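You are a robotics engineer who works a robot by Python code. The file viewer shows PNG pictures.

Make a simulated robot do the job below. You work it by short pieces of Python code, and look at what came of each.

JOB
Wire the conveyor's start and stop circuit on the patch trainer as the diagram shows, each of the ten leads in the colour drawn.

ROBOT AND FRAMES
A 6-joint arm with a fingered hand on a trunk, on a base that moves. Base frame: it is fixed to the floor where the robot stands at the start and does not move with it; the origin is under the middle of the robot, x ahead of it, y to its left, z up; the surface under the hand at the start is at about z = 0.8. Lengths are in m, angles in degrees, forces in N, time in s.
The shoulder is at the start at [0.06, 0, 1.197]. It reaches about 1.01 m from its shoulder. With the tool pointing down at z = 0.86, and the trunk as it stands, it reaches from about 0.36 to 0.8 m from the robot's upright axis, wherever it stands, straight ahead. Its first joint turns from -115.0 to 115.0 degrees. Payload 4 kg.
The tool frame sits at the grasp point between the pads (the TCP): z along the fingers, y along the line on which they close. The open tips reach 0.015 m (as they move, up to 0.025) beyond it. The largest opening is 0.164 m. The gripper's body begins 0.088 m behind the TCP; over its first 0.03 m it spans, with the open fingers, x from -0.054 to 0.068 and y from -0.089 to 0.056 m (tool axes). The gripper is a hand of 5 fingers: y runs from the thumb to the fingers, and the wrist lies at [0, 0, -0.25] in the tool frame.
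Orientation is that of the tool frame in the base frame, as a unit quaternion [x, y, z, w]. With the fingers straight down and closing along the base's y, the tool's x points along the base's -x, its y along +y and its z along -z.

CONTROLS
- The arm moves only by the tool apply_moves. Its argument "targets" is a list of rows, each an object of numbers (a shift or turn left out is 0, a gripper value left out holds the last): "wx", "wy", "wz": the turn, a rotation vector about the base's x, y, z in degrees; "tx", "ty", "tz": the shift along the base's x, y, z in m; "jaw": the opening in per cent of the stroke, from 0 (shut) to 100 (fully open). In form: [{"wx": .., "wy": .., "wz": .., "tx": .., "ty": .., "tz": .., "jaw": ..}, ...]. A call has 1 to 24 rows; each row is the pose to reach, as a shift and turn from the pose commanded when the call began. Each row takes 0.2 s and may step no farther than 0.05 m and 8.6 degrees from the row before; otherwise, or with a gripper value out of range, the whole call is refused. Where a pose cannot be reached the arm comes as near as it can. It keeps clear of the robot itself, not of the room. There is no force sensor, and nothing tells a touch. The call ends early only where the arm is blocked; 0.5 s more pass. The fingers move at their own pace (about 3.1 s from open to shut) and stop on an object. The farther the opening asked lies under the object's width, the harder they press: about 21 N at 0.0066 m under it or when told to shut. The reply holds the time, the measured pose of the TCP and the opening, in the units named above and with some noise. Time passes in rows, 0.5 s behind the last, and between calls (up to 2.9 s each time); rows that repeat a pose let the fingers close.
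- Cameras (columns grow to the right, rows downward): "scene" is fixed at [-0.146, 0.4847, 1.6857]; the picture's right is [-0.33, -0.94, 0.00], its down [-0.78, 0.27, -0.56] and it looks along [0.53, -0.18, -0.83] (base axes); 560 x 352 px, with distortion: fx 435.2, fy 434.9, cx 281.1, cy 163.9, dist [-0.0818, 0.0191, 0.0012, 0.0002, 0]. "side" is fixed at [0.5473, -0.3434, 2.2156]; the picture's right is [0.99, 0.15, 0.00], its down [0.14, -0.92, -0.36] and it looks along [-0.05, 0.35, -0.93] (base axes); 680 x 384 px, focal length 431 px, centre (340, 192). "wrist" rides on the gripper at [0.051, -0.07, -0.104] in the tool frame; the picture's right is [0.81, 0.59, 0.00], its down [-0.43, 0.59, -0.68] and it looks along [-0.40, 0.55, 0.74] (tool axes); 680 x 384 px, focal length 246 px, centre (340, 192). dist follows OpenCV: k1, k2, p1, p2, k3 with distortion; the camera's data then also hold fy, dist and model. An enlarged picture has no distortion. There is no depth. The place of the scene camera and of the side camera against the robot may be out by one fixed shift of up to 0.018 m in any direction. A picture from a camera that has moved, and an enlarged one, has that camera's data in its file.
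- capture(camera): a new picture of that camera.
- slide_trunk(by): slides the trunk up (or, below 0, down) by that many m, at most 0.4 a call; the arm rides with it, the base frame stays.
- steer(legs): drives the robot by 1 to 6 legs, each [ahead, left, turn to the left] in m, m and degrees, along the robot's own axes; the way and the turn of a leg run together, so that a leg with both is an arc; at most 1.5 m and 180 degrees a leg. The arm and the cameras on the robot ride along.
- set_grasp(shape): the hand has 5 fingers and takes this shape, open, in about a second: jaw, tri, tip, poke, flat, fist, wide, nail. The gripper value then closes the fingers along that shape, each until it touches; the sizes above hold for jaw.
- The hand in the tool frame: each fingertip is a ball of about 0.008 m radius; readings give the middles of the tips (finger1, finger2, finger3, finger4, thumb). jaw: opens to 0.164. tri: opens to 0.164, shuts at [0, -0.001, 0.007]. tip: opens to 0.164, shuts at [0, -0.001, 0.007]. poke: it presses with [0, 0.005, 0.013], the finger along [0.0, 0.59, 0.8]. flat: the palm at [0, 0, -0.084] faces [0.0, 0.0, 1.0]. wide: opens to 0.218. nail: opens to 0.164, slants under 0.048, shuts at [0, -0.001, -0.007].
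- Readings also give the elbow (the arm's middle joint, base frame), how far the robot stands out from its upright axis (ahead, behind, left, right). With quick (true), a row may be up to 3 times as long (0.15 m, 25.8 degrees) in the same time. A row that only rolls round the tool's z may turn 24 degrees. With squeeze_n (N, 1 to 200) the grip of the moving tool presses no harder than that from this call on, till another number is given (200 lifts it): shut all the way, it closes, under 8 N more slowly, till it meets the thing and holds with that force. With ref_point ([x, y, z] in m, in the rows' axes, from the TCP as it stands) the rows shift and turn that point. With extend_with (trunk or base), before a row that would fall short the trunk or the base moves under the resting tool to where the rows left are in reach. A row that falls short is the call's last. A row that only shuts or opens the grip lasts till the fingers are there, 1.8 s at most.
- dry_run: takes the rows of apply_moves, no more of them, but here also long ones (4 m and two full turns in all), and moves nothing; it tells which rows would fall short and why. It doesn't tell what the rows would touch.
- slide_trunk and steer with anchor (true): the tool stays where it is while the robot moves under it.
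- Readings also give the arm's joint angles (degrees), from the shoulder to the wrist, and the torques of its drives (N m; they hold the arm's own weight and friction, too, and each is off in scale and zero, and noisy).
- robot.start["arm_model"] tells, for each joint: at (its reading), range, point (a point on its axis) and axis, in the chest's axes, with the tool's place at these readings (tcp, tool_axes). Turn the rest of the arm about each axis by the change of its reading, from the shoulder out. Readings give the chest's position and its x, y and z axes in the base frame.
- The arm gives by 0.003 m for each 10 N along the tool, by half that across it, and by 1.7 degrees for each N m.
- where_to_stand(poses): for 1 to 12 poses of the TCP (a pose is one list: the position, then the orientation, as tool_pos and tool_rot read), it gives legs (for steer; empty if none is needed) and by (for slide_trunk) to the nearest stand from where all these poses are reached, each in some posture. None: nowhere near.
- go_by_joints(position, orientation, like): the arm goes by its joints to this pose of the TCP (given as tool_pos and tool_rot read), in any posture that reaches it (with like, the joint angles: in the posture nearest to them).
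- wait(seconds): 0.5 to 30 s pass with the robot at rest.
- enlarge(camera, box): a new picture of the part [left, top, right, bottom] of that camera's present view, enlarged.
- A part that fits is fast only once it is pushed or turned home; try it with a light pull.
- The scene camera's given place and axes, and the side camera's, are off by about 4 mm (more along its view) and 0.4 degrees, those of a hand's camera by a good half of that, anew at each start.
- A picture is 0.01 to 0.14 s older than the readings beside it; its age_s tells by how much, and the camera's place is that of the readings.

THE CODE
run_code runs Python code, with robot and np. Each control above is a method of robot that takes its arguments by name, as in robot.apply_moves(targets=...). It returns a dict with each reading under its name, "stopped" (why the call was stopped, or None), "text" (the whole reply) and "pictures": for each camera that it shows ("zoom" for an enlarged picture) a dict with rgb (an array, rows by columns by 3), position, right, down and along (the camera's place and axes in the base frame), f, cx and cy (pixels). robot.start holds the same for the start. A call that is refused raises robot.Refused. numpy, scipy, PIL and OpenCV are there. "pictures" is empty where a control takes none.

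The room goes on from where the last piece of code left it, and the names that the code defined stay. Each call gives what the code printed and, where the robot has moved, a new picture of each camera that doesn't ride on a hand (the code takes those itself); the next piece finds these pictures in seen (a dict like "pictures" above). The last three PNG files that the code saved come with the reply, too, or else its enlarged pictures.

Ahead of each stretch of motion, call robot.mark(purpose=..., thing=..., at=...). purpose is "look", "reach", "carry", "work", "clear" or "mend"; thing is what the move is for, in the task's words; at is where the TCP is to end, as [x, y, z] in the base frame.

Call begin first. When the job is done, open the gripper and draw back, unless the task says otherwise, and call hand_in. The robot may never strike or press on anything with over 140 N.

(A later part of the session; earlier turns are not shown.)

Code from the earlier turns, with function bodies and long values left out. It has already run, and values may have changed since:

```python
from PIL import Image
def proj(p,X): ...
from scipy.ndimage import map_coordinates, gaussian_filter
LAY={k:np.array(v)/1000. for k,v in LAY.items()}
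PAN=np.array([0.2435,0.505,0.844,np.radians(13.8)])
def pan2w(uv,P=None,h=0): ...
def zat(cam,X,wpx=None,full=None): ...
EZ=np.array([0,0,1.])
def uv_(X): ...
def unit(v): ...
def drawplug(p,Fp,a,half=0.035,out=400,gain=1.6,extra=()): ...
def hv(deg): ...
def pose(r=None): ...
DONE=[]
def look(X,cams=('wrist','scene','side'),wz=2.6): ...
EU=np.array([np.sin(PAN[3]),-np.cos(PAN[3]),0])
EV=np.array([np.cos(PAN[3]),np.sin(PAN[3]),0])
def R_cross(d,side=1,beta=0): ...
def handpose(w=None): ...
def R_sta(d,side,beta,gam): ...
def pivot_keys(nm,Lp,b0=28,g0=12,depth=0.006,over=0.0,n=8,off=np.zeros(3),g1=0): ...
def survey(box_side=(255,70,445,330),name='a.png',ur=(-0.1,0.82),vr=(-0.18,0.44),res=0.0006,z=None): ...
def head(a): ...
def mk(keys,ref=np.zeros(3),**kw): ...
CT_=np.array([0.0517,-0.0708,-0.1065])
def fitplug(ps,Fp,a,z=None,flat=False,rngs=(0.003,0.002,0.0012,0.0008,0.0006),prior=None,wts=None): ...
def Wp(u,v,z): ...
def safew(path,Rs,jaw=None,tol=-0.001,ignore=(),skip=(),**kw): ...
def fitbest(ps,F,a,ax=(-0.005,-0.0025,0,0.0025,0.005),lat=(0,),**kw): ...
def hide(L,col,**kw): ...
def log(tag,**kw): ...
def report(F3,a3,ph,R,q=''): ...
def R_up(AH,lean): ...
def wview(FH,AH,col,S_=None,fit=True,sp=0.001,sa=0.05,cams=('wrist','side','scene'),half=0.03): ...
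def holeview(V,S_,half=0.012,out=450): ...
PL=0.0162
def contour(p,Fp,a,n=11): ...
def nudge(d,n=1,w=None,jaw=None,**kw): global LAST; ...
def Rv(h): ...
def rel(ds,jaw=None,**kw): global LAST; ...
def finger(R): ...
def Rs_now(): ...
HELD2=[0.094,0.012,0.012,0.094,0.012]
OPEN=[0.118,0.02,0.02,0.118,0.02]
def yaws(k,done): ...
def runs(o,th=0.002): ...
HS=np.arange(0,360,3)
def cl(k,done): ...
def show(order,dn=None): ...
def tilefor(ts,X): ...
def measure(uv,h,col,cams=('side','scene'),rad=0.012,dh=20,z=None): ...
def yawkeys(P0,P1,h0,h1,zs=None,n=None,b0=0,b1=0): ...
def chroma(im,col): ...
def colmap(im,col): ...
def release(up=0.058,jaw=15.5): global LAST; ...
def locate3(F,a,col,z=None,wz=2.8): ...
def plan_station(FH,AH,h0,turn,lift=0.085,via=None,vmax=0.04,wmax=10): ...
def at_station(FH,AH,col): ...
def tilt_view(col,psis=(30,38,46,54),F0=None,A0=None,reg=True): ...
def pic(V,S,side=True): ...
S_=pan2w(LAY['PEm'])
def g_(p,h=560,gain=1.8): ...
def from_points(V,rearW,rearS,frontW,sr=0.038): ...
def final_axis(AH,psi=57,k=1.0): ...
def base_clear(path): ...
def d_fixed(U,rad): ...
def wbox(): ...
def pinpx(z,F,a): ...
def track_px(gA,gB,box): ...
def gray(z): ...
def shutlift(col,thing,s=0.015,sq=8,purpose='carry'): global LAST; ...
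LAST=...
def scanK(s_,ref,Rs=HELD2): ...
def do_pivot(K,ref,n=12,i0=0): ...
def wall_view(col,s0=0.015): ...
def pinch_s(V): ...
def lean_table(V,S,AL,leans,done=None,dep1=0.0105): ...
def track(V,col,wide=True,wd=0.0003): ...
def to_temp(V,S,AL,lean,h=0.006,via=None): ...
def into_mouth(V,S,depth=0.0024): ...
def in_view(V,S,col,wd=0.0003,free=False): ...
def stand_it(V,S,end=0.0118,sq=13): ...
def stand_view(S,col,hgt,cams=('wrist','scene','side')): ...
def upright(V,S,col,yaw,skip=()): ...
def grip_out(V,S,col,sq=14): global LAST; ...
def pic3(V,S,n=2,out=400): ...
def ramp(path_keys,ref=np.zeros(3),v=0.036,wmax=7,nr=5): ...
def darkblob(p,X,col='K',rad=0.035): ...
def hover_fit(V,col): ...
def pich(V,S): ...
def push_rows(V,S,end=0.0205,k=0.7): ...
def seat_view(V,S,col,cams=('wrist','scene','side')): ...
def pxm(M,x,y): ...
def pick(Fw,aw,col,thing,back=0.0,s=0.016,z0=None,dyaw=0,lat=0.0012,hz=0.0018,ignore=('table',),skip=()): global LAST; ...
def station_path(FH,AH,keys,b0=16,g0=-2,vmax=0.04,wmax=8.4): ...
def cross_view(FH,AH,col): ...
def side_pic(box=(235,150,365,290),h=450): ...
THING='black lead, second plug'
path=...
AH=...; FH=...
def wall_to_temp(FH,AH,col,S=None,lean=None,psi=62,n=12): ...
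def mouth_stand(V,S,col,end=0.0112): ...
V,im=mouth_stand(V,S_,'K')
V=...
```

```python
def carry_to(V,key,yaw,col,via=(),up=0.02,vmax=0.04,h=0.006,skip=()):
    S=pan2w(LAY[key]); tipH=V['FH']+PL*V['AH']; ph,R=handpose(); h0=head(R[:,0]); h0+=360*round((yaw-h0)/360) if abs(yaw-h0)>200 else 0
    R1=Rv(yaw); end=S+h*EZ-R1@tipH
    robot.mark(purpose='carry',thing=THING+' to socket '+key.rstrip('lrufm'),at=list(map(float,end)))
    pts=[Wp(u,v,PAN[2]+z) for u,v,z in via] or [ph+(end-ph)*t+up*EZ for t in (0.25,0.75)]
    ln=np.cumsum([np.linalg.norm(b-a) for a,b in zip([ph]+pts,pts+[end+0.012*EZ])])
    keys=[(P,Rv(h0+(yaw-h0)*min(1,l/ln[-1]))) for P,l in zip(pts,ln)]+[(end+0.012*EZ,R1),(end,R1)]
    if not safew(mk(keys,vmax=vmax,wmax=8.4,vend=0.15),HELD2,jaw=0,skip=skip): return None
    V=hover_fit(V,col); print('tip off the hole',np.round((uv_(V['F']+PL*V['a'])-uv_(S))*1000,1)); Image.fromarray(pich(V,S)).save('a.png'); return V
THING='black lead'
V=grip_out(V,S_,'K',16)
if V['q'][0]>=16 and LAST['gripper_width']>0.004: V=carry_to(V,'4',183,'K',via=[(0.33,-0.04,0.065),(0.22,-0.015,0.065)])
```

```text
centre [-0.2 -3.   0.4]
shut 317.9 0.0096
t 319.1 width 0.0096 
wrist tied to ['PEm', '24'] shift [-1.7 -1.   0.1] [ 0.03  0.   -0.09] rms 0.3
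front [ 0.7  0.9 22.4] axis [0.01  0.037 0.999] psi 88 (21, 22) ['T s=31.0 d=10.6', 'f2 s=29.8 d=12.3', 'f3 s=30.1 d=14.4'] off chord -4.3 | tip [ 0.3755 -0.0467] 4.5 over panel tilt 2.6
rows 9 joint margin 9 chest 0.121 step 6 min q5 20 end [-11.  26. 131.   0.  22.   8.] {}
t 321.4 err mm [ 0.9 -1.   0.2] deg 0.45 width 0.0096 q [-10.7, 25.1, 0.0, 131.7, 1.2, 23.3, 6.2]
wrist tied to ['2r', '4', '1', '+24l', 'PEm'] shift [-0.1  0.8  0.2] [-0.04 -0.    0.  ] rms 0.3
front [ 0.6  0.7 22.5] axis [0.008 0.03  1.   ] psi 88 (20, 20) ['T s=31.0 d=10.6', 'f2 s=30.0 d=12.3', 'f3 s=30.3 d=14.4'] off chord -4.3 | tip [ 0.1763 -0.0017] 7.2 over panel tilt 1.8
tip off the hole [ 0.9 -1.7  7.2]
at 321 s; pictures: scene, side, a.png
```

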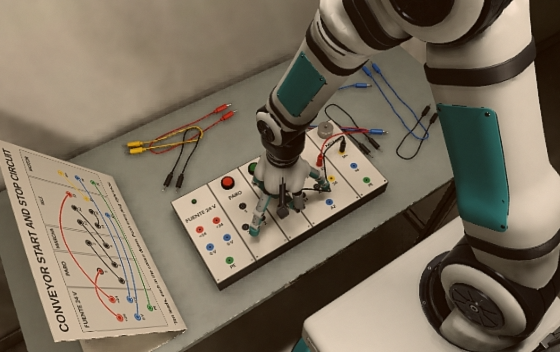

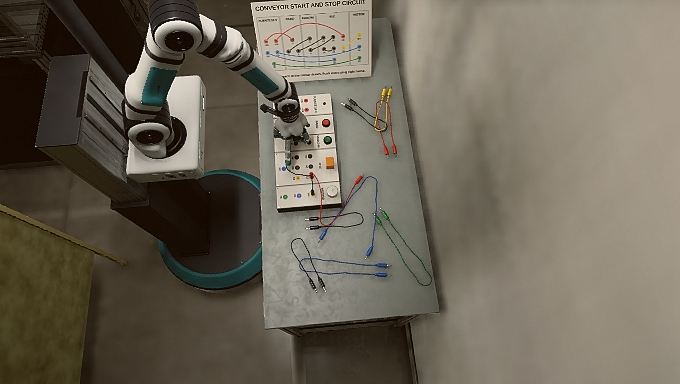

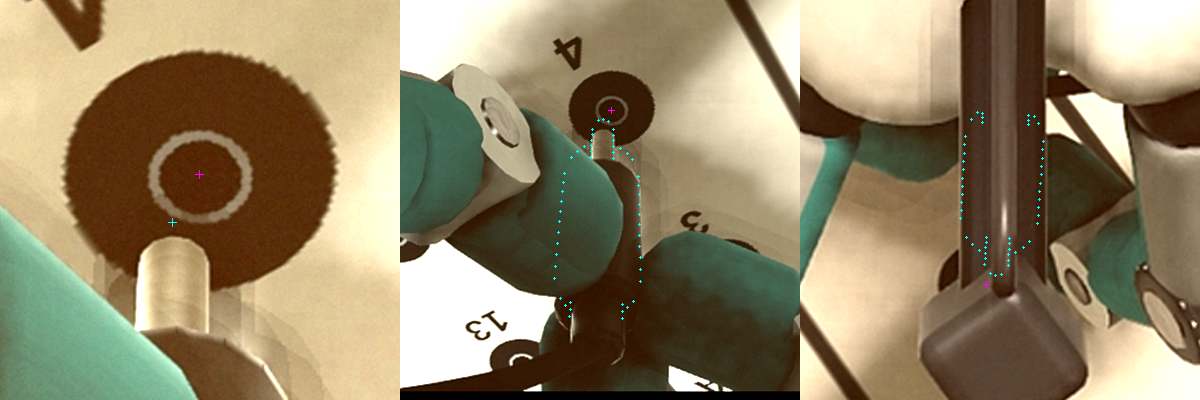

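```python
def axial(p,F,a,lo=-0.006,hi=0.006):
    """shift along the axis at which the rims and the tip lie on edges"""
    if 'cm' not in p: p['cm']=chroma(np.asarray(p['rgb']),p['col'])
    if 'lg' not in p: p['lg']=gaussian_filter(np.log(np.asarray(p['rgb']).astype(np.float32)+12),(1,1,0))
    ds=np.arange(lo,hi,0.0002); sc=[]
    for d in ds:
        P,N,T=contour(p,F+d*a,a); m=(T>=3)&~p['hide'](P); P,N,T=P[m],N[m],T[m]
        if not len(P): sc.append(0); continue
        u=proj(p,P); n=proj(p,P+N*1e-4)-u; n/=np.linalg.norm(n,axis=1)[:,None]; w=0.00025*p['f']/((F-p['position'])@p['along'])
        s1=lambda I,o:map_coordinates(I,[u[:,1]+n[:,1]*o,u[:,0]+n[:,0]*o],order=1,mode='nearest')
        G=np.linalg.norm([s1(p['lg'][...,k],w)-s1(p['lg'][...,k],-w) for k in range(3)],axis=0); C=s1(p['cm'],-w)-s1(p['cm'],w)
        sc.append(np.where(T==4,np.clip(G,0,0.8),0.5*np.clip(G,0,0.6)*(C>-0.05)+np.clip(C,0,0.5)).sum())
    sc=np.array(sc); return ds[sc.argmax()],sc.max()
def hover_fit(V,col,V2=None,lo=-0.006,hi=0.004):
    V2=V2 or wview(V['FH'],V['AH'],col,fit=False,cams=('wrist','scene','side')); ph,R=V2['ph'],V2['R']; a0_=V['AH']; p=V2['L'][0]
    pin=V['FH']-a0_*(V['FH'][2]+0.007)/a0_[2]; e=unit((V['FH']+PL*a0_-CT_)*[1,1,0])
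    def pr(f,b):
        fh,bh=R.T@(f-ph),R.T@b; return np.r_[(fh-bh*(fh[2]+0.007)/bh[2]-pin)[:2]/0.0006,((bh-a0_)@e)/0.012]
    best=None
    for rng in ((0.0015,0.001,0.0006),(0.004,0.003,0.002,0.001,0.0006)):
        o=fitplug([p],V2['F'],V2['a'],rngs=rng,prior=pr)
        if best is None or o[2][0]>best[2][0]+1: best=o
    d,s=axial(p,best[0],best[1],lo,hi); best=fitplug([p],best[0]+d*best[1],best[1],rngs=(0.0006,0.0004),prior=pr)
    V2.update(F=best[0],a=best[1],q=best[2]); V2['FH'],V2['AH']=report(best[0],best[1],ph,R,(best[2],'axial %.1f %.1f'%(d*1000,s))); return V2
def grip_out(V,S,col,sq=16):
    global LAST
    P=V['F']-0.0262*V['a']; d=P-(V['ph']+V['R']@np.array([0,0,-0.007])); print('centre',np.round(d*1000,1)); r=dict(tx=float(d[0]),ty=float(d[1]),tz=float(d[2]))
    LAST=robot.apply_moves(targets=[dict(r,jaw=15),dict(r,jaw=0)],squeeze_n=sq); print('shut',LAST['clock'],LAST['gripper_width'])
    robot.mark(purpose='carry',thing=THING,at=list(map(float,pose()[0]+0.02*EZ)))
    nudge((PL-(V['F']-S)[2]+0.008)*EZ,4)
    a=unit([0.02,0.015,1]); return hover_fit(dict(FH=np.array([0,0,-0.007])+0.0265*a,AH=a),col,lo=-0.004,hi=0.004)
S2=pan2w(LAY['4']); V=hover_fit(V,'K',V); print(np.round((uv_(V['F']+PL*V['a'])-uv_(S2))*1000,1)); Image.fromarray(pich(V,S2)[:,:800]).save('a.png')
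```

```text
front [ 0.8  0.3 17.9] axis [0.013 0.018 1.   ] psi 89 ((22, 22), 'axial -4.0 4.1') ['T s=26.2 d=10.7', 'f2 s=25.4 d=12.2', 'f3 s=25.8 d=14.4'] off chord -4.4 | tip [ 0.1761 -0.0023] 11.8 over panel tilt 1.4
[ 0.7 -2.3 11.8]
at 321 s; pictures: a.png
```

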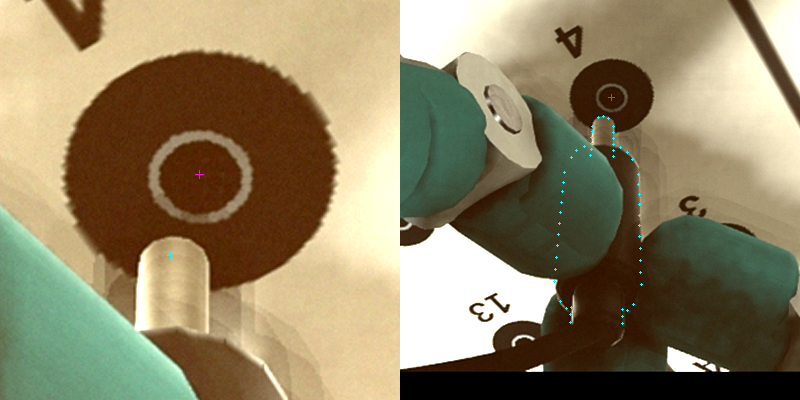

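```python
def seat_view(V,S,col,cams=('wrist','scene','side')):
    V2=wview(V['FH'],V['AH'],col,fit=False,cams=cams); ph,R=V2['ph'],V2['R']; g=max((V2['F']-S)[2],0); best=None
    h0=V2['L'][0]['hide']; p=dict(V2['L'][0],hide=lambda X:h0(X)|(X[:,2]<PAN[2]-0.0012))
    def pr(f,b):
        m=f+b*(PAN[2]-0.004-f[2])/b[2]; return np.r_[(m-S)[:2]/0.0002,b[:2]/0.015]
    o=fitplug([p],S+g*EZ,-EZ,rngs=(0.002,0.0012,0.0008),prior=pr); g=(o[0]-S)[2]
    d,s=axial(p,o[0],o[1],-0.005,min(g+0.001,0.003)); best=fitplug([p],o[0]+d*o[1],o[1],rngs=(0.0006,0.0004),prior=pr)
    V2.update(F=best[0],a=best[1],q=best[2]); V2['FH'],V2['AH']=report(best[0],best[1],ph,R,best[2]); V2['gap']=(best[0]-S)[2]
    print('gap under the body %.1f mm, hand over panel %.1f'%(V2['gap']*1000,(ph[2]-PAN[2])*1000)); return V2
def push_rows(V,S,end=0.0212,k=0.7):
    T=V['F']+PL*V['a']; d0=S-T; dl=(T-(V['F']-0.026*V['a']))*[1,1,0]*k; h=min(0.002,T[2]-S[2])
    first=[d0*[0.8,0.8,0.5]] if np.linalg.norm(d0)>0.006 else [d0*[1,1,0]] if np.linalg.norm(d0[:2])>0.002 else []
    return first+[d0+h*EZ,d0-0.001*EZ,d0-0.004*EZ+dl*0.7]+[d0-z*EZ+dl for z in np.linspace(0.007,end,max(2,int(np.ceil((end-0.007)/0.004))+1))]
def push_home(V,key,col,end=0.0212):
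    S=pan2w(LAY[key]); robot.mark(purpose='work',thing=THING+': push the plug home in socket '+key.rstrip('lrufm'),at=list(map(float,S+0.016*EZ)))
    rel(push_rows(V,S,end),jaw=0,squeeze_n=21); V=seat_view(V,S,col)
    Image.fromarray(np.hstack([drawplug(p,S,-EZ,0.028,400,2.2) for p in V['L']])).save('a.png'); print(LAST['joint torques']); return V
V=push_home(V,'4','K')
```

```text
t 323.7 width 0.0102 
wrist tied to ['2r', '14', 'A2', '13', 'A1u', 'PEm'] shift [-1.4 -1.3 -0.5] [ 0.02  0.06 -0.08] rms 0.2
front [ 0.4  0.5 15.8] axis [-0.02   0.001  1.   ] psi 89 (9, 12) ['T s=25.0 d=11.4', 'f2 s=25.0 d=10.6', 'f3 s=25.4 d=12.8'] off chord -4.7 | tip [0.1753 0.0001] -16.1 over panel tilt 0.8
gap under the body 0.1 mm, hand over panel 15.8
[-0.73, -12.36, -1.04, -0.95, 0.07, -0.42, 0.04]
at 324 s; pictures: scene, side, a.png
```

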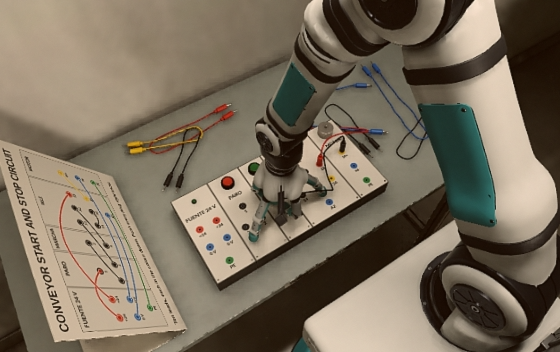

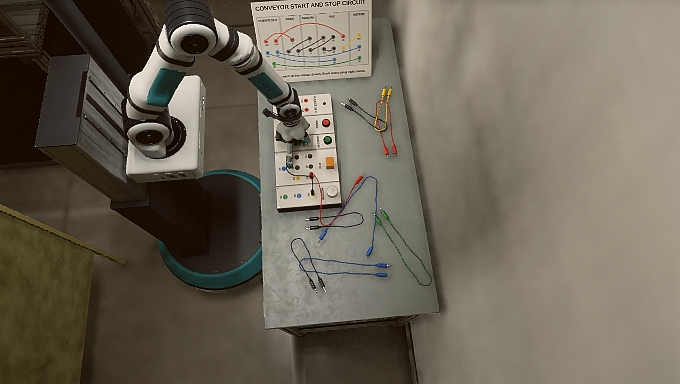

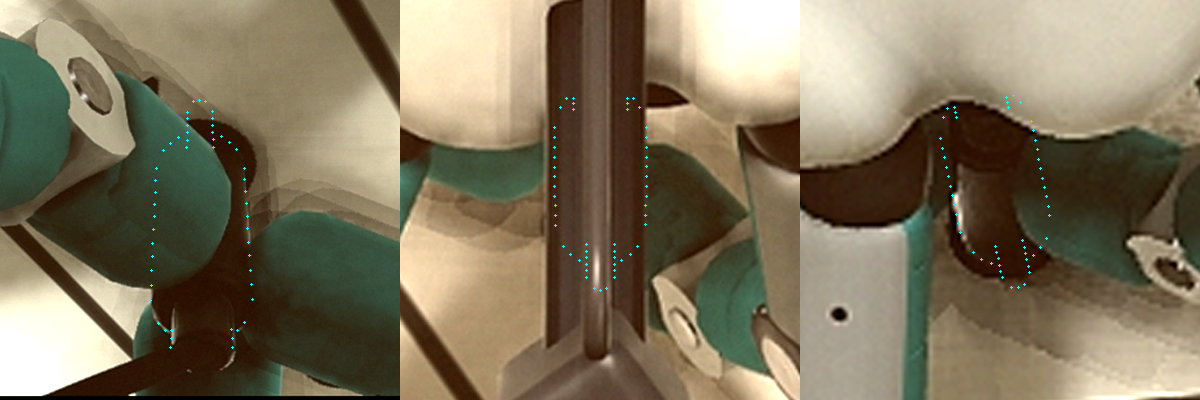

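```python
def goto_standing(key,gap,yaw,col,via=(),frm=None):
    S=pan2w(LAY[key]); ph,R=handpose(); h0=head(R[:,0])%360; end=S+(gap+0.0192)*EZ; top=end+0.046*EZ; R1=Rv(yaw)
    robot.mark(purpose='reach',thing=THING+': grip the standing plug from above',at=list(map(float,end)))
    mid=0.5*(ph+top); mid[2]=max(ph[2],top[2])+0.008
    keys=([(Wp(u,v,PAN[2]+z),Rv(h)) for u,v,z,h in via] or [(mid,Rv(0.5*(h0+yaw)))])+[(top,R1),(end+0.012*EZ,R1),(end,R1)]
    if not safew(mk(keys,vmax=0.04,wmax=8.4,vend=0.2),OPEN,jaw=15,skip=(key,)): return None
    V=stand_view(S,col,gap); Image.fromarray(pic3(V,S)).save('a.png'); return V
def let_go(key,up=0.058):
    robot.mark(purpose='clear',thing=THING+' in socket '+key.rstrip('lrufm'),at=list(map(float,pose()[0]+up*EZ))); release(up)
    if key not in DONE: DONE.append(key)
let_go('4')
V=goto_standing('M+',0.005,183,'K')
```

```text
t 325.9 width 0.0262
rows 9 joint margin 16 chest 0.149 step 5 min q5 26 end [ 16.  35. 120.   0.  26. -20.] {'motor': 16, 'panel': 20, '23': 25, '4': 26}
t 328.7 err mm [0.5 0.6 3.9] deg 0.24 width 0.026 q [16.3, 33.4, 0.0, 120.4, -0.3, 26.0, -19.1]
wrist tied to ['M-'] shift [ 1.1 -0.1  0.3] [-0.   -0.01  0.  ] rms 0.0
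front [-1.2 -0.3 21.3] axis [ 0.024 -0.029  0.999] psi 88 (20, 23) ['T s=28.0 d=21.9', 'f2 s=28.2 d=21.0', 'f3 s=30.5 d=18.7'] off chord -4.2 | tip [0.376  0.0467] -11.4 over panel tilt 2.0
at 329 s; pictures: scene, side, a.png
```

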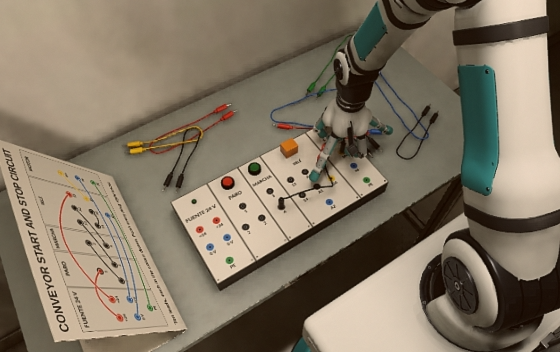

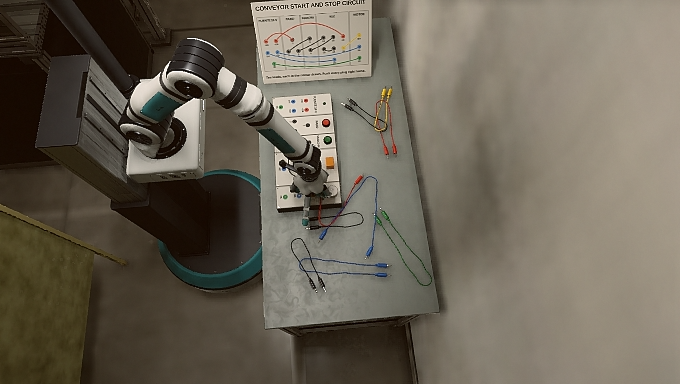

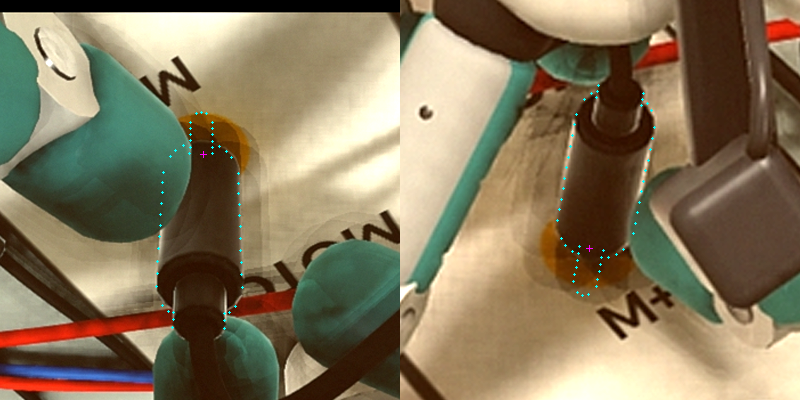

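```python
DONE.remove('M+'); V=grip_out(V,pan2w(LAY['M+']),'K')
show(['A1u'])
if V['q'][0]>=16 and LAST['gripper_width']>0.004: V=carry_to(V,'A1u',180,'K',via=[(0.365,0.052,0.085),(0.32,0.068,0.108),(0.268,0.062,0.10)],vmax=0.03)
```

```text
centre [ 1.  -1.6 -2.1]
shut 330.2 0.0069
t 331.3 width 0.0067 
wrist tied to ['M-', 'M+'] shift [-1.2  0.5 -0. ] [ 0.01  0.01 -0.02] rms 0.2
front [-0.   0.4 19. ] axis [0.026 0.018 0.999] psi 88 ((19, 22), 'axial -0.2 4.1') ['T s=26.4 d=10.5', 'f2 s=27.3 d=11.8', 'f3 s=26.3 d=12.5'] off chord -2.6 | tip [0.3753 0.0482] 7.6 over panel tilt 1.8
A1u 90-99(5@93) 162-177(7@174) 306-324(13@318)
rows 10 joint margin 23 chest 0.183 step 4 min q5 26 end [  3.  30. 124.   0.  26.  -3.] {'relay': 28, 'panel': 28, '23': 18, '4': 4}
t 333.7 err mm [ 2.8 -0.8 -0.5] deg 0.57 width 0.0067 q [2.8, 29.7, 0.0, 123.9, 0.0, 26.8, -3.1]
wrist tied to ['14', 'A1l', '13', 'A1u', 'PEm'] shift [-0.8 -0.4 -0.2] [ 0.02 -0.   -0.04] rms 0.2
front [ 0.3  0.9 19.3] axis [0.032 0.024 0.999] psi 88 ((23, 24), 'axial -0.0 5.2') ['T s=26.8 d=10.8', 'f2 s=27.5 d=11.4', 'f3 s=26.6 d=12.2'] off chord -2.8 | tip [0.2701 0.046 ] 5.8 over panel tilt 2.0
tip off the hole [-0.5 -1.1  5.8]
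at 334 s; pictures: scene, side, a.png
```

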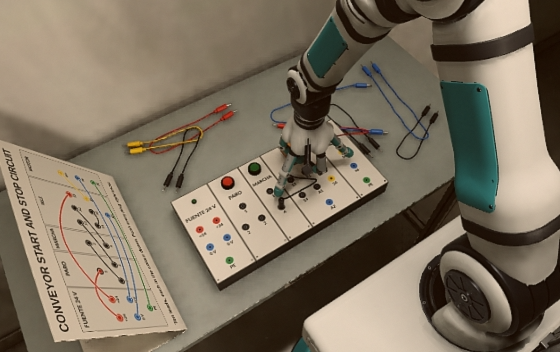

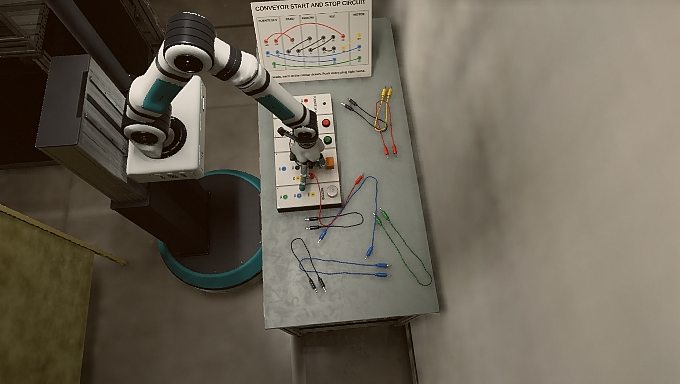

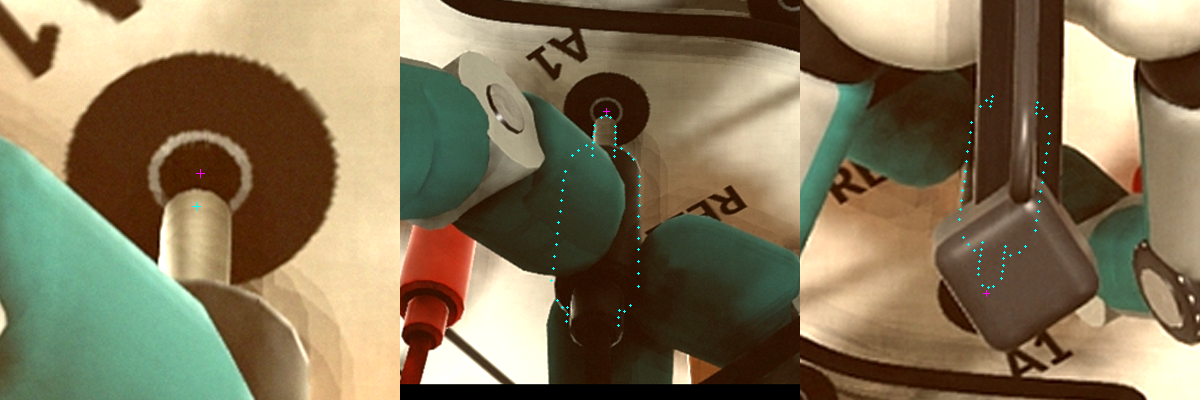

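```python
import inspect
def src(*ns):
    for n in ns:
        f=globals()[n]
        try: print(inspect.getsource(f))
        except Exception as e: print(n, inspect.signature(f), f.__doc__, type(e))
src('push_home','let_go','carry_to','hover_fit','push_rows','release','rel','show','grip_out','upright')
```

```text
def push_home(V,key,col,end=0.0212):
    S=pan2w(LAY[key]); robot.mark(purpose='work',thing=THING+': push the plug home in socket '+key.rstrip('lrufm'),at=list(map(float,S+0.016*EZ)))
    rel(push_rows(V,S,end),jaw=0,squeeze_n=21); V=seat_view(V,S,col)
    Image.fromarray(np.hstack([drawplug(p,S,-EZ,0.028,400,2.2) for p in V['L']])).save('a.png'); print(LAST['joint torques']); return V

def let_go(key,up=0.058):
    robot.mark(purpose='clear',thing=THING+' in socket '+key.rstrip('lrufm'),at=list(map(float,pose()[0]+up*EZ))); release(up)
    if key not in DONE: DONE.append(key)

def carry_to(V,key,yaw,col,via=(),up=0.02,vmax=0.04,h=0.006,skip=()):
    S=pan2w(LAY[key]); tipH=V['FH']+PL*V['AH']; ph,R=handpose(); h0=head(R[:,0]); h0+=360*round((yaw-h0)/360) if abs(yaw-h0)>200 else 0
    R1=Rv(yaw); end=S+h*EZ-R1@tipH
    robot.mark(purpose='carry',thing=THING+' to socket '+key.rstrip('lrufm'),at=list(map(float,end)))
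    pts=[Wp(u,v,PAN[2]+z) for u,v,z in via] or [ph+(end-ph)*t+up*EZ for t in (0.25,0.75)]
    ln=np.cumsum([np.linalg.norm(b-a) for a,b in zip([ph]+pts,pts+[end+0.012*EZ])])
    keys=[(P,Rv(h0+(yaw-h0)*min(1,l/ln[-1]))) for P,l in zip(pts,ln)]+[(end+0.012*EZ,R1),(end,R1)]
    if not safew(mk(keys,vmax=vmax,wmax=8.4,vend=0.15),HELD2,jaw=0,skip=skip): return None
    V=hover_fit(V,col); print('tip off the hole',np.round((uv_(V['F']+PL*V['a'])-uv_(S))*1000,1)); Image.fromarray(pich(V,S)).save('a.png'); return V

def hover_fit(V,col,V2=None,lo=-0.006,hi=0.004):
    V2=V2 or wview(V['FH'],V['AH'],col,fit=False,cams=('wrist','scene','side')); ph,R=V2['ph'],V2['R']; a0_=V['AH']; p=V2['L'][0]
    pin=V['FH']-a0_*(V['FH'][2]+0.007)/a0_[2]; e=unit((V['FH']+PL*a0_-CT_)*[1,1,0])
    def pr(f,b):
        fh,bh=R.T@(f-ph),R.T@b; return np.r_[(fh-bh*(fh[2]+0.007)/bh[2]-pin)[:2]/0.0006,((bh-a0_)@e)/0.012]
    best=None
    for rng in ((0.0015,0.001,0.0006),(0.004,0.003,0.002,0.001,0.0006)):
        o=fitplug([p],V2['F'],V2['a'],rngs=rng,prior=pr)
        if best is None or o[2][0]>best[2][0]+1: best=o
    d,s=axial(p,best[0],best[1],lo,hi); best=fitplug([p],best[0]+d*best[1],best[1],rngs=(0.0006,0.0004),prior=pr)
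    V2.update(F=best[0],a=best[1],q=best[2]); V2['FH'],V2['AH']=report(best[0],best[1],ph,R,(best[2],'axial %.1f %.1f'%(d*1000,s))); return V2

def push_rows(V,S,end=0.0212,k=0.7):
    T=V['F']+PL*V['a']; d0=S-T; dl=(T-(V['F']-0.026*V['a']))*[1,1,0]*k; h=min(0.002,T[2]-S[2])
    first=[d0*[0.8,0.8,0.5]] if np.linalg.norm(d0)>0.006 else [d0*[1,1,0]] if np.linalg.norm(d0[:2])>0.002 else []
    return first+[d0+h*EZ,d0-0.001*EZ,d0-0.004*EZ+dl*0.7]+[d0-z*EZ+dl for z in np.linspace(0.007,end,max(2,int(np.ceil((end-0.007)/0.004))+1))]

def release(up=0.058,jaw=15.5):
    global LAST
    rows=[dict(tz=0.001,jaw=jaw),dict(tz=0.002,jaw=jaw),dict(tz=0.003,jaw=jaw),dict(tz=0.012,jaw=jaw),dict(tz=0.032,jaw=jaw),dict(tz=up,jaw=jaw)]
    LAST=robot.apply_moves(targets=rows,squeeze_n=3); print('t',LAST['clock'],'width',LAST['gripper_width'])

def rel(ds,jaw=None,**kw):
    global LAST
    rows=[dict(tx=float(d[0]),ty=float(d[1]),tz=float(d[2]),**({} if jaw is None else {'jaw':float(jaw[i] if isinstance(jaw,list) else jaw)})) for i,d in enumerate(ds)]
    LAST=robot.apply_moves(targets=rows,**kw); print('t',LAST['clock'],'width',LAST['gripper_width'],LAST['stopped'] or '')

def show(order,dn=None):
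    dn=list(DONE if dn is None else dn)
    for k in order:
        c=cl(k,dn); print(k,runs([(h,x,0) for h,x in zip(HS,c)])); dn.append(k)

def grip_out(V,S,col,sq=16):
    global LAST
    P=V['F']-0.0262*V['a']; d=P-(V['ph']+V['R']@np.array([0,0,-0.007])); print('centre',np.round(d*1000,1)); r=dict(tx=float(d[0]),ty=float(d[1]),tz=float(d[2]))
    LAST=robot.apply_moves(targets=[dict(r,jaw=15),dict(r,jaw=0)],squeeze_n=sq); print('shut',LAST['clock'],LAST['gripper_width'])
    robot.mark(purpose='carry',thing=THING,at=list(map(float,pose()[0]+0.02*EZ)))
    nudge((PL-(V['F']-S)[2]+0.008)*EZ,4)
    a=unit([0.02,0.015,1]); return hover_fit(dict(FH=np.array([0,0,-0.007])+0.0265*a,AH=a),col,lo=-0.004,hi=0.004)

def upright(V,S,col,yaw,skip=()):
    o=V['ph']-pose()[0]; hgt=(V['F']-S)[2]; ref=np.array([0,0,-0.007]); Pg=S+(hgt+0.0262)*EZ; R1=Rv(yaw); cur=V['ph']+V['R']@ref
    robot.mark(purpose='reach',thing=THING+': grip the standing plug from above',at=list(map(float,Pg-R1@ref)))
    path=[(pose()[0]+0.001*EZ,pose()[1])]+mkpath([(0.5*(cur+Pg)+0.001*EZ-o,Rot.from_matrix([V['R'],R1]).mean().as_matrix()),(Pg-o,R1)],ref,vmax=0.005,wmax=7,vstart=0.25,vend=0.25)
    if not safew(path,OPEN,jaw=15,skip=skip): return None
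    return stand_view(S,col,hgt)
at 334 s; pictures: none, as the robot has not moved
```

```python
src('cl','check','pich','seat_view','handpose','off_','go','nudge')
S=pan2w(LAY['A1u'])
print([(h,round(x*1000,1)) for h,x in zip(HS,cl('A1u',DONE)) if 150<=h<=195])
p=zat('scene',S+0.03*EZ-0.04*EU); q=zat('side',S+0.03*EZ-0.04*EU)
Image.fromarray(p['rgb']).save('a.png'); Image.fromarray(q['rgb']).save('b.png')
```

```text
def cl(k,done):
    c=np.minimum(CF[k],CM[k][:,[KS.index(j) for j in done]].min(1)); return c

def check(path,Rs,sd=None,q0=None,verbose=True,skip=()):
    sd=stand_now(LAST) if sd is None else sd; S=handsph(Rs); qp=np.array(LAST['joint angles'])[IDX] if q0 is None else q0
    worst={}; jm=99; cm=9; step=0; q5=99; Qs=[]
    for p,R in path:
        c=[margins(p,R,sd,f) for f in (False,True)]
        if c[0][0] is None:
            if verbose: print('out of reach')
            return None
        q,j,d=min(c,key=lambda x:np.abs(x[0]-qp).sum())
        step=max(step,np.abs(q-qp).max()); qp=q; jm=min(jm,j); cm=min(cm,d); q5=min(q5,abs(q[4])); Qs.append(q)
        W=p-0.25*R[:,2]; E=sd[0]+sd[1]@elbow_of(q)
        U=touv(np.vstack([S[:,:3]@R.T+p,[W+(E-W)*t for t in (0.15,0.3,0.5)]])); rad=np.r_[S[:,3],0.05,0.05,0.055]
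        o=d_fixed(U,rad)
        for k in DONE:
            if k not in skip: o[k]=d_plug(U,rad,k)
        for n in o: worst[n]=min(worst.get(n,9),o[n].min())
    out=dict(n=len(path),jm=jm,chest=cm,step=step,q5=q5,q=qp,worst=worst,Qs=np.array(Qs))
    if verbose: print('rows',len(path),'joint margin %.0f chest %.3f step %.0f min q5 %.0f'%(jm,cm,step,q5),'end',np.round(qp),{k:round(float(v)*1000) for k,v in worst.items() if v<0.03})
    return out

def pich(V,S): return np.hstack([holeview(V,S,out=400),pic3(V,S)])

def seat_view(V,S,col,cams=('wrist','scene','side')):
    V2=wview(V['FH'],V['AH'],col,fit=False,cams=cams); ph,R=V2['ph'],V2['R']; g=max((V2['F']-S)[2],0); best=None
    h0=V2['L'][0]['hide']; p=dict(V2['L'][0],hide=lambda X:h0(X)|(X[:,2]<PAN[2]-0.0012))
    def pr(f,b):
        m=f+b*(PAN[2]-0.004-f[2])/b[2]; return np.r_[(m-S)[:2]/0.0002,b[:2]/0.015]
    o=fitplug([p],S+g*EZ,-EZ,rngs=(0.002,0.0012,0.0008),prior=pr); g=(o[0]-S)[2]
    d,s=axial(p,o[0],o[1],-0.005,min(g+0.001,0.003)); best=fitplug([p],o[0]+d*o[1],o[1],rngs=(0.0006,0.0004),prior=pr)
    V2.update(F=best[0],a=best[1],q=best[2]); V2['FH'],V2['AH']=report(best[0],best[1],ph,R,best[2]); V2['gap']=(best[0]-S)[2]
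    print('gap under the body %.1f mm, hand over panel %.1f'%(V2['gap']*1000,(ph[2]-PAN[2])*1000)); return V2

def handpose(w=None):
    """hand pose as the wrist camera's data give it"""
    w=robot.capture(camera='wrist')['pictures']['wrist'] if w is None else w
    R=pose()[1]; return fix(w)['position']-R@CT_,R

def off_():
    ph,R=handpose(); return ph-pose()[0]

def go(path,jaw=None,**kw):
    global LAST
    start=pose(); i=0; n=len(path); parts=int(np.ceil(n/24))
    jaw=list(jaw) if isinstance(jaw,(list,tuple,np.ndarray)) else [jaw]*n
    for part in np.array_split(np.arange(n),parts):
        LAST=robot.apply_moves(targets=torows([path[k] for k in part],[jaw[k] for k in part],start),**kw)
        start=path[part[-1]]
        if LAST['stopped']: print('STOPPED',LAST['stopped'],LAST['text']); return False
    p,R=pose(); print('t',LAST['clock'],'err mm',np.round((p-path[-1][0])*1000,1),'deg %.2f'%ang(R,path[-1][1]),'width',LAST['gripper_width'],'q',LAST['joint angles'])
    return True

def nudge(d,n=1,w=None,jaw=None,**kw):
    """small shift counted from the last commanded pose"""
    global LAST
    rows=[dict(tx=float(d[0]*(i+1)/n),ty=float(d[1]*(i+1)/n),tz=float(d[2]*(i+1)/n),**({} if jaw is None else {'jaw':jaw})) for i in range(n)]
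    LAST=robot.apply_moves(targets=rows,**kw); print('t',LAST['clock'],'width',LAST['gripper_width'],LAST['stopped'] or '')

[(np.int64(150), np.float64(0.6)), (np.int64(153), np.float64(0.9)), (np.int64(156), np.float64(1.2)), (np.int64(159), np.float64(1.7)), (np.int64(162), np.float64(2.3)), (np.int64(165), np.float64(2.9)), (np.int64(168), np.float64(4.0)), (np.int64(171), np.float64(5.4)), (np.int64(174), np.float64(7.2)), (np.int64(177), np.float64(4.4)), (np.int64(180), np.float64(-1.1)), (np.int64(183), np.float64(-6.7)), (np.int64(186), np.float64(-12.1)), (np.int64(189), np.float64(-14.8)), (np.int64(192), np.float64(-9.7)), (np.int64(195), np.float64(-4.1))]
at 334 s; pictures: a.png, b.png
```

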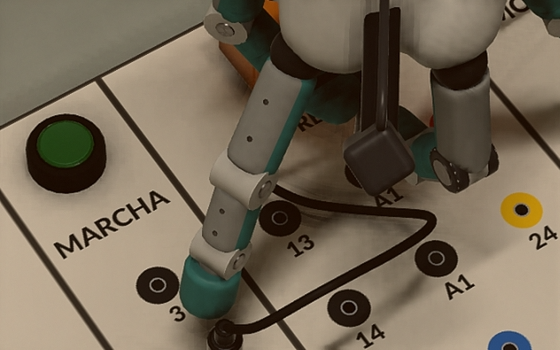

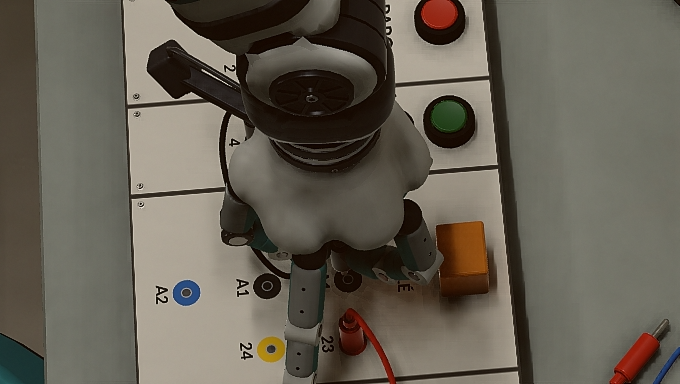

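```python
def push_home(V,key,col,end=0.0212,dyaw=0):
    global LAST
    S=pan2w(LAY[key]); robot.mark(purpose='work',thing=THING+': push the plug home in socket '+key.rstrip('lrufm'),at=list(map(float,S+0.016*EZ)))
    rows=[dict(tx=float(d[0]),ty=float(d[1]),tz=float(d[2]),wz=float(dyaw),jaw=0) for d in push_rows(V,S,end)]
    LAST=robot.apply_moves(targets=rows,squeeze_n=21); print('t',LAST['clock'],'width',LAST['gripper_width'],LAST['stopped'] or '')
    V=seat_view(V,S,col)
    Image.fromarray(np.hstack([drawplug(p,S,-EZ,0.028,400,2.2) for p in V['L']])).save('a.png'); print(LAST['joint torques']); return V
V=push_home(V,'A1u','K',dyaw=-6)
```

```text
t 335.6 width 0.0073 
wrist tied to ['14', 'A1l', 'A2', '13', 'PEm'] shift [-0.7 -0.2 -0.6] [ 0.03  0.05 -0.04] rms 0.4
front [ 0.1  0.1 16.6] axis [0.01  0.006 1.   ] psi 89 (8, 10) ['T s=25.0 d=11.0', 'f2 s=25.1 d=11.3', 'f3 s=23.9 d=12.8'] off chord -3.6 | tip [0.2705 0.0472] -16.1 over panel tilt 0.7
gap under the body 0.1 mm, hand over panel 16.7
[0.1, -15.6, -1.01, -1.63, -0.06, -0.34, 0.08]
at 336 s; pictures: scene, side, a.png
```

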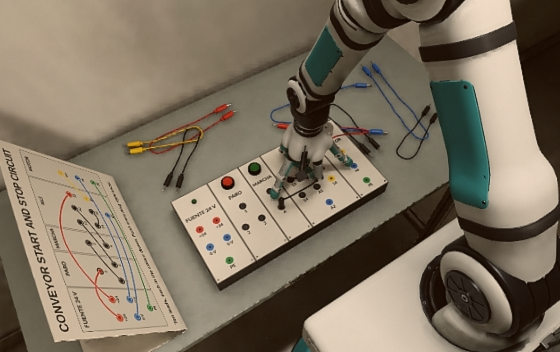

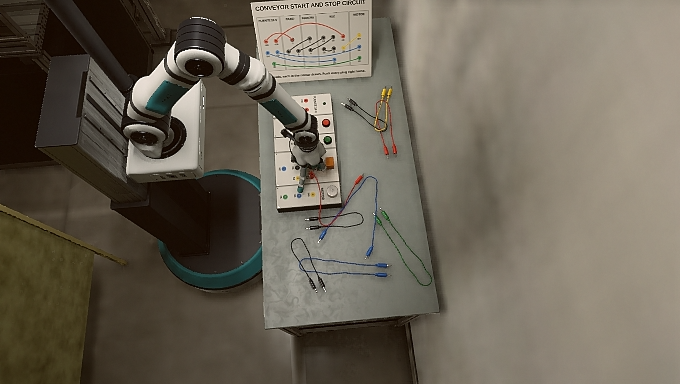

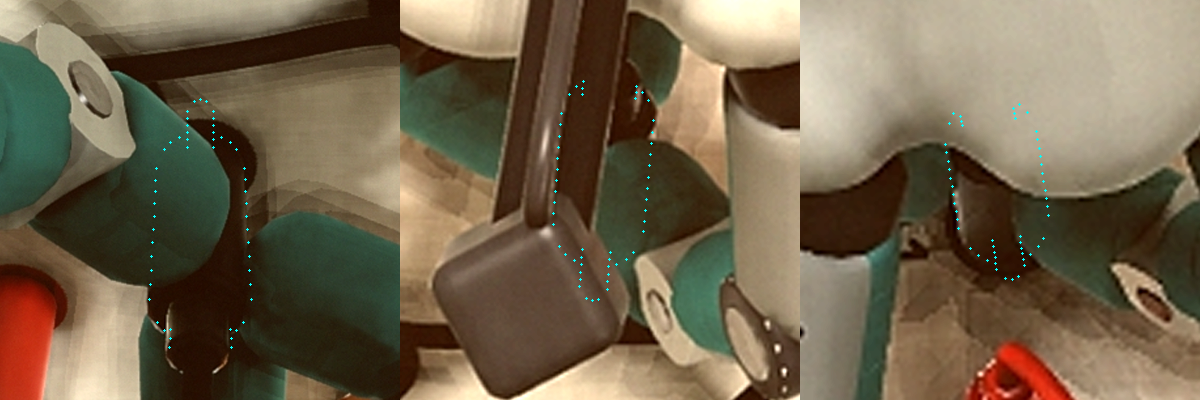

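```python
let_go('A1u')
ts=survey(name='a.png')
S=pan2w(LAY['A1u']); p=zat('scene',S+0.01*EZ-0.04*EU)
Image.fromarray(p['rgb']).resize((1120,700),Image.LANCZOS).save('b.png')
```

```text
t 337.2 width 0.0259
at 337 s; pictures: scene, side, a.png, b.png
```

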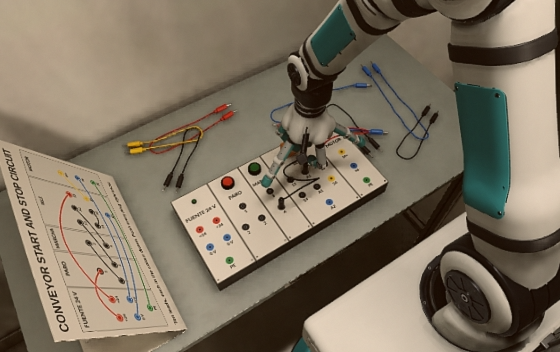

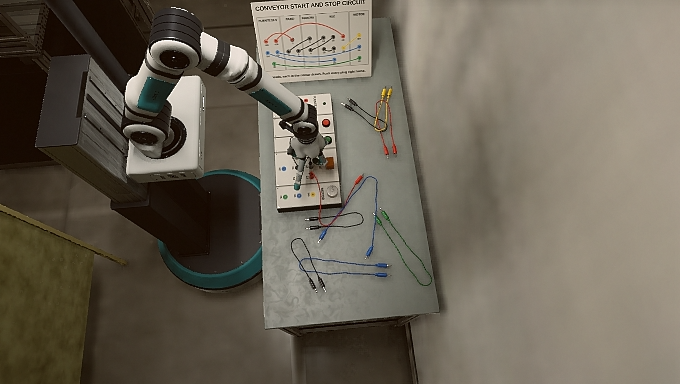

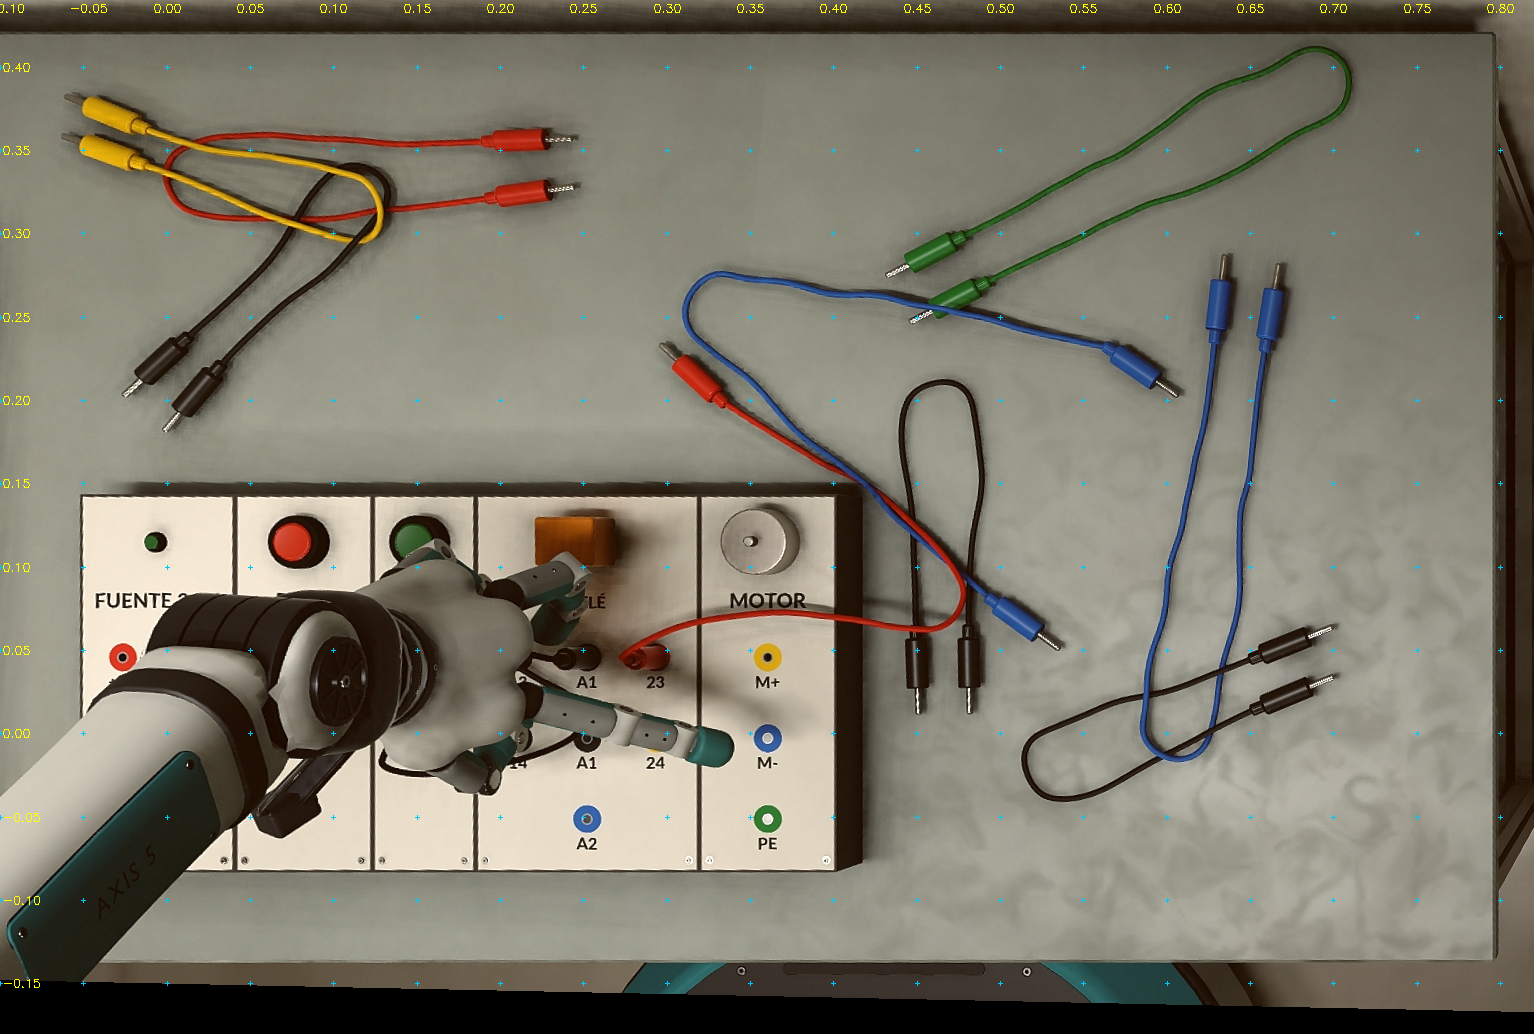

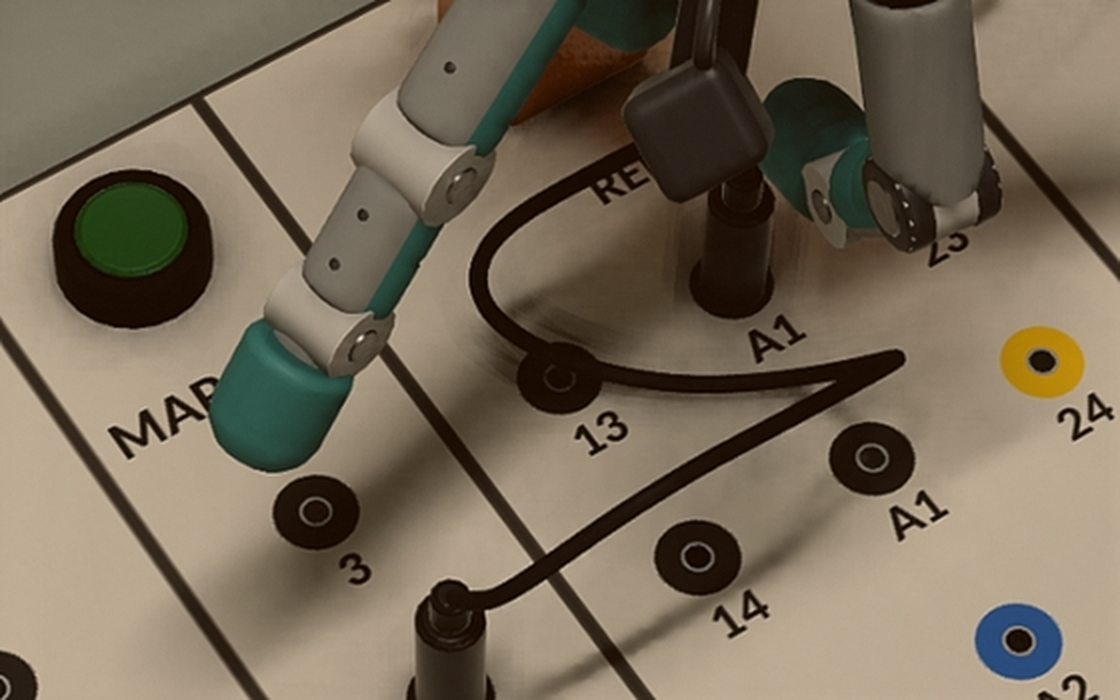

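```python
import itertools,time
print(DONE)
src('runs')
def best_of(k,dn,lo=120,hi=300,w=1):
    c=cl(k,dn); c2=np.minimum(np.minimum(c,np.roll(c,w)),np.roll(c,-w)); m=(HS>=lo)&(HS<=hi); i=np.argmax(np.where(m,c2,-9)); return int(HS[i]),round(float(c2[i])*1000,1)
pairs=[('A1l','14'),('13','2r'),('3','2l')]
res=[]
for pp in itertools.permutations(pairs):
    for fl in itertools.product((0,1),repeat=3):
        o=[x for p,f in zip(pp,fl) for x in (p[::-1] if f else p)]; dn=list(DONE); r=[]
        for k in o: r.append((k,)+best_of(k,dn)); dn.append(k)
        res.append((min(x[2] for x in r),sum(min(x[2],6) for x in r),r))
res.sort(key=lambda x:(-x[0],-x[1]))
for r in res[:24]: print(r[0],round(r[1]),r[2])
```

```text
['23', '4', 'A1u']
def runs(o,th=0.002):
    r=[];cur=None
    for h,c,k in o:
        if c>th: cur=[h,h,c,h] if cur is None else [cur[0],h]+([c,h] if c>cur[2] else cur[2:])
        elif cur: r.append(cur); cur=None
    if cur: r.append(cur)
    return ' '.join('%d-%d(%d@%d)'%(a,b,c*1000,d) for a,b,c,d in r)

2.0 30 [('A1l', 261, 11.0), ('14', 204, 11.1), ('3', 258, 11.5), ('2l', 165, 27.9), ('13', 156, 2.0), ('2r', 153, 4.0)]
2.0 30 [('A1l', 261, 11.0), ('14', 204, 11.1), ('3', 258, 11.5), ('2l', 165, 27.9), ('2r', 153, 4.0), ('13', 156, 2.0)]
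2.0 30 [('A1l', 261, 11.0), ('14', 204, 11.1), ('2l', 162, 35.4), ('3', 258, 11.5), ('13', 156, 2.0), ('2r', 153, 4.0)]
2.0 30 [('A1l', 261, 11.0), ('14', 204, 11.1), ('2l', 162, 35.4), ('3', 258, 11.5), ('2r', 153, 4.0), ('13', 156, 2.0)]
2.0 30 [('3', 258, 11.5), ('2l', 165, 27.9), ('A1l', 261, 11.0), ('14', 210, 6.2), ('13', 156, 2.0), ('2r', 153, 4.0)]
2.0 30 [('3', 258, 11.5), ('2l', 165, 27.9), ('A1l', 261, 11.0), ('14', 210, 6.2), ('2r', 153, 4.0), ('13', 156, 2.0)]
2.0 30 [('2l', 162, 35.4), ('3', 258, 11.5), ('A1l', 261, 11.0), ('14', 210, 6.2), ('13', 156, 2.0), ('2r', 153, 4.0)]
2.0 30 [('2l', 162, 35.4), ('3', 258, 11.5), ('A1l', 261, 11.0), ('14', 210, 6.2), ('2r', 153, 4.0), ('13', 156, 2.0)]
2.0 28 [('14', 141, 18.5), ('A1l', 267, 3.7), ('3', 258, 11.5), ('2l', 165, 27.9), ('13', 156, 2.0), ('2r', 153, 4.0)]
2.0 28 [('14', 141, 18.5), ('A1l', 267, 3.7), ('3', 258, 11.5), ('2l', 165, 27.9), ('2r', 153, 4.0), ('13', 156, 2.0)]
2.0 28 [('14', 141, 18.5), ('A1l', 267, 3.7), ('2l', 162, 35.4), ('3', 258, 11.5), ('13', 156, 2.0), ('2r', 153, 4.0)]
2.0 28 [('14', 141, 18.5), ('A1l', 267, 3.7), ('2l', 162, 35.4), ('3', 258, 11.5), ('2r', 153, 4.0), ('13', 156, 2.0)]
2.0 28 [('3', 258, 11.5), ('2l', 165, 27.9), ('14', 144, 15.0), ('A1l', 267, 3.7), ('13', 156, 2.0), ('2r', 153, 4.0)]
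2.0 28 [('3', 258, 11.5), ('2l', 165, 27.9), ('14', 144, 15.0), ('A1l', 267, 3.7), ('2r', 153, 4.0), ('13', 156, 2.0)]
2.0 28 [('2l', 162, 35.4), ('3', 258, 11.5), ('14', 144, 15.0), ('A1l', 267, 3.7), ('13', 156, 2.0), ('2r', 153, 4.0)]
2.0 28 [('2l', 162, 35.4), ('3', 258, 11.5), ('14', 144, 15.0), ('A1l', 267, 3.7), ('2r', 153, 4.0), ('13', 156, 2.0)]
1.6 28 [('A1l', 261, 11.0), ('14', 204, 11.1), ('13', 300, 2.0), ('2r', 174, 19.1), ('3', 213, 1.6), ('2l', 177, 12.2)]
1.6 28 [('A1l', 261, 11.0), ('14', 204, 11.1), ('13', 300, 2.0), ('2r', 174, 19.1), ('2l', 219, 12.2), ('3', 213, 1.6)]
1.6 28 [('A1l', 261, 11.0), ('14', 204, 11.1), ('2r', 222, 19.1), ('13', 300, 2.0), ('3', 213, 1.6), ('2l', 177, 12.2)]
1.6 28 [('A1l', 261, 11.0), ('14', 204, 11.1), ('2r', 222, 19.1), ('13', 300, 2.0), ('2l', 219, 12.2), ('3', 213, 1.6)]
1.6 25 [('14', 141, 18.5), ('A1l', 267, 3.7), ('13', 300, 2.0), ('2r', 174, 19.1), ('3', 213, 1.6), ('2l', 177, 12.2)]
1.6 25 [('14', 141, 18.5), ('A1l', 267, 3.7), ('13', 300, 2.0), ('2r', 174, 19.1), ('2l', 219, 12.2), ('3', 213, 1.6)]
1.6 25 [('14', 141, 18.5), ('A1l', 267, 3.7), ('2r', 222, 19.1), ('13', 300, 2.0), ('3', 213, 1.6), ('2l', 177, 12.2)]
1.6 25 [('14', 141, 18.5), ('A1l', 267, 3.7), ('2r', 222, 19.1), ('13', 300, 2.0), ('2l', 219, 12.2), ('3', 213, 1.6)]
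at 337 s; pictures: none, as the robot has not moved
```

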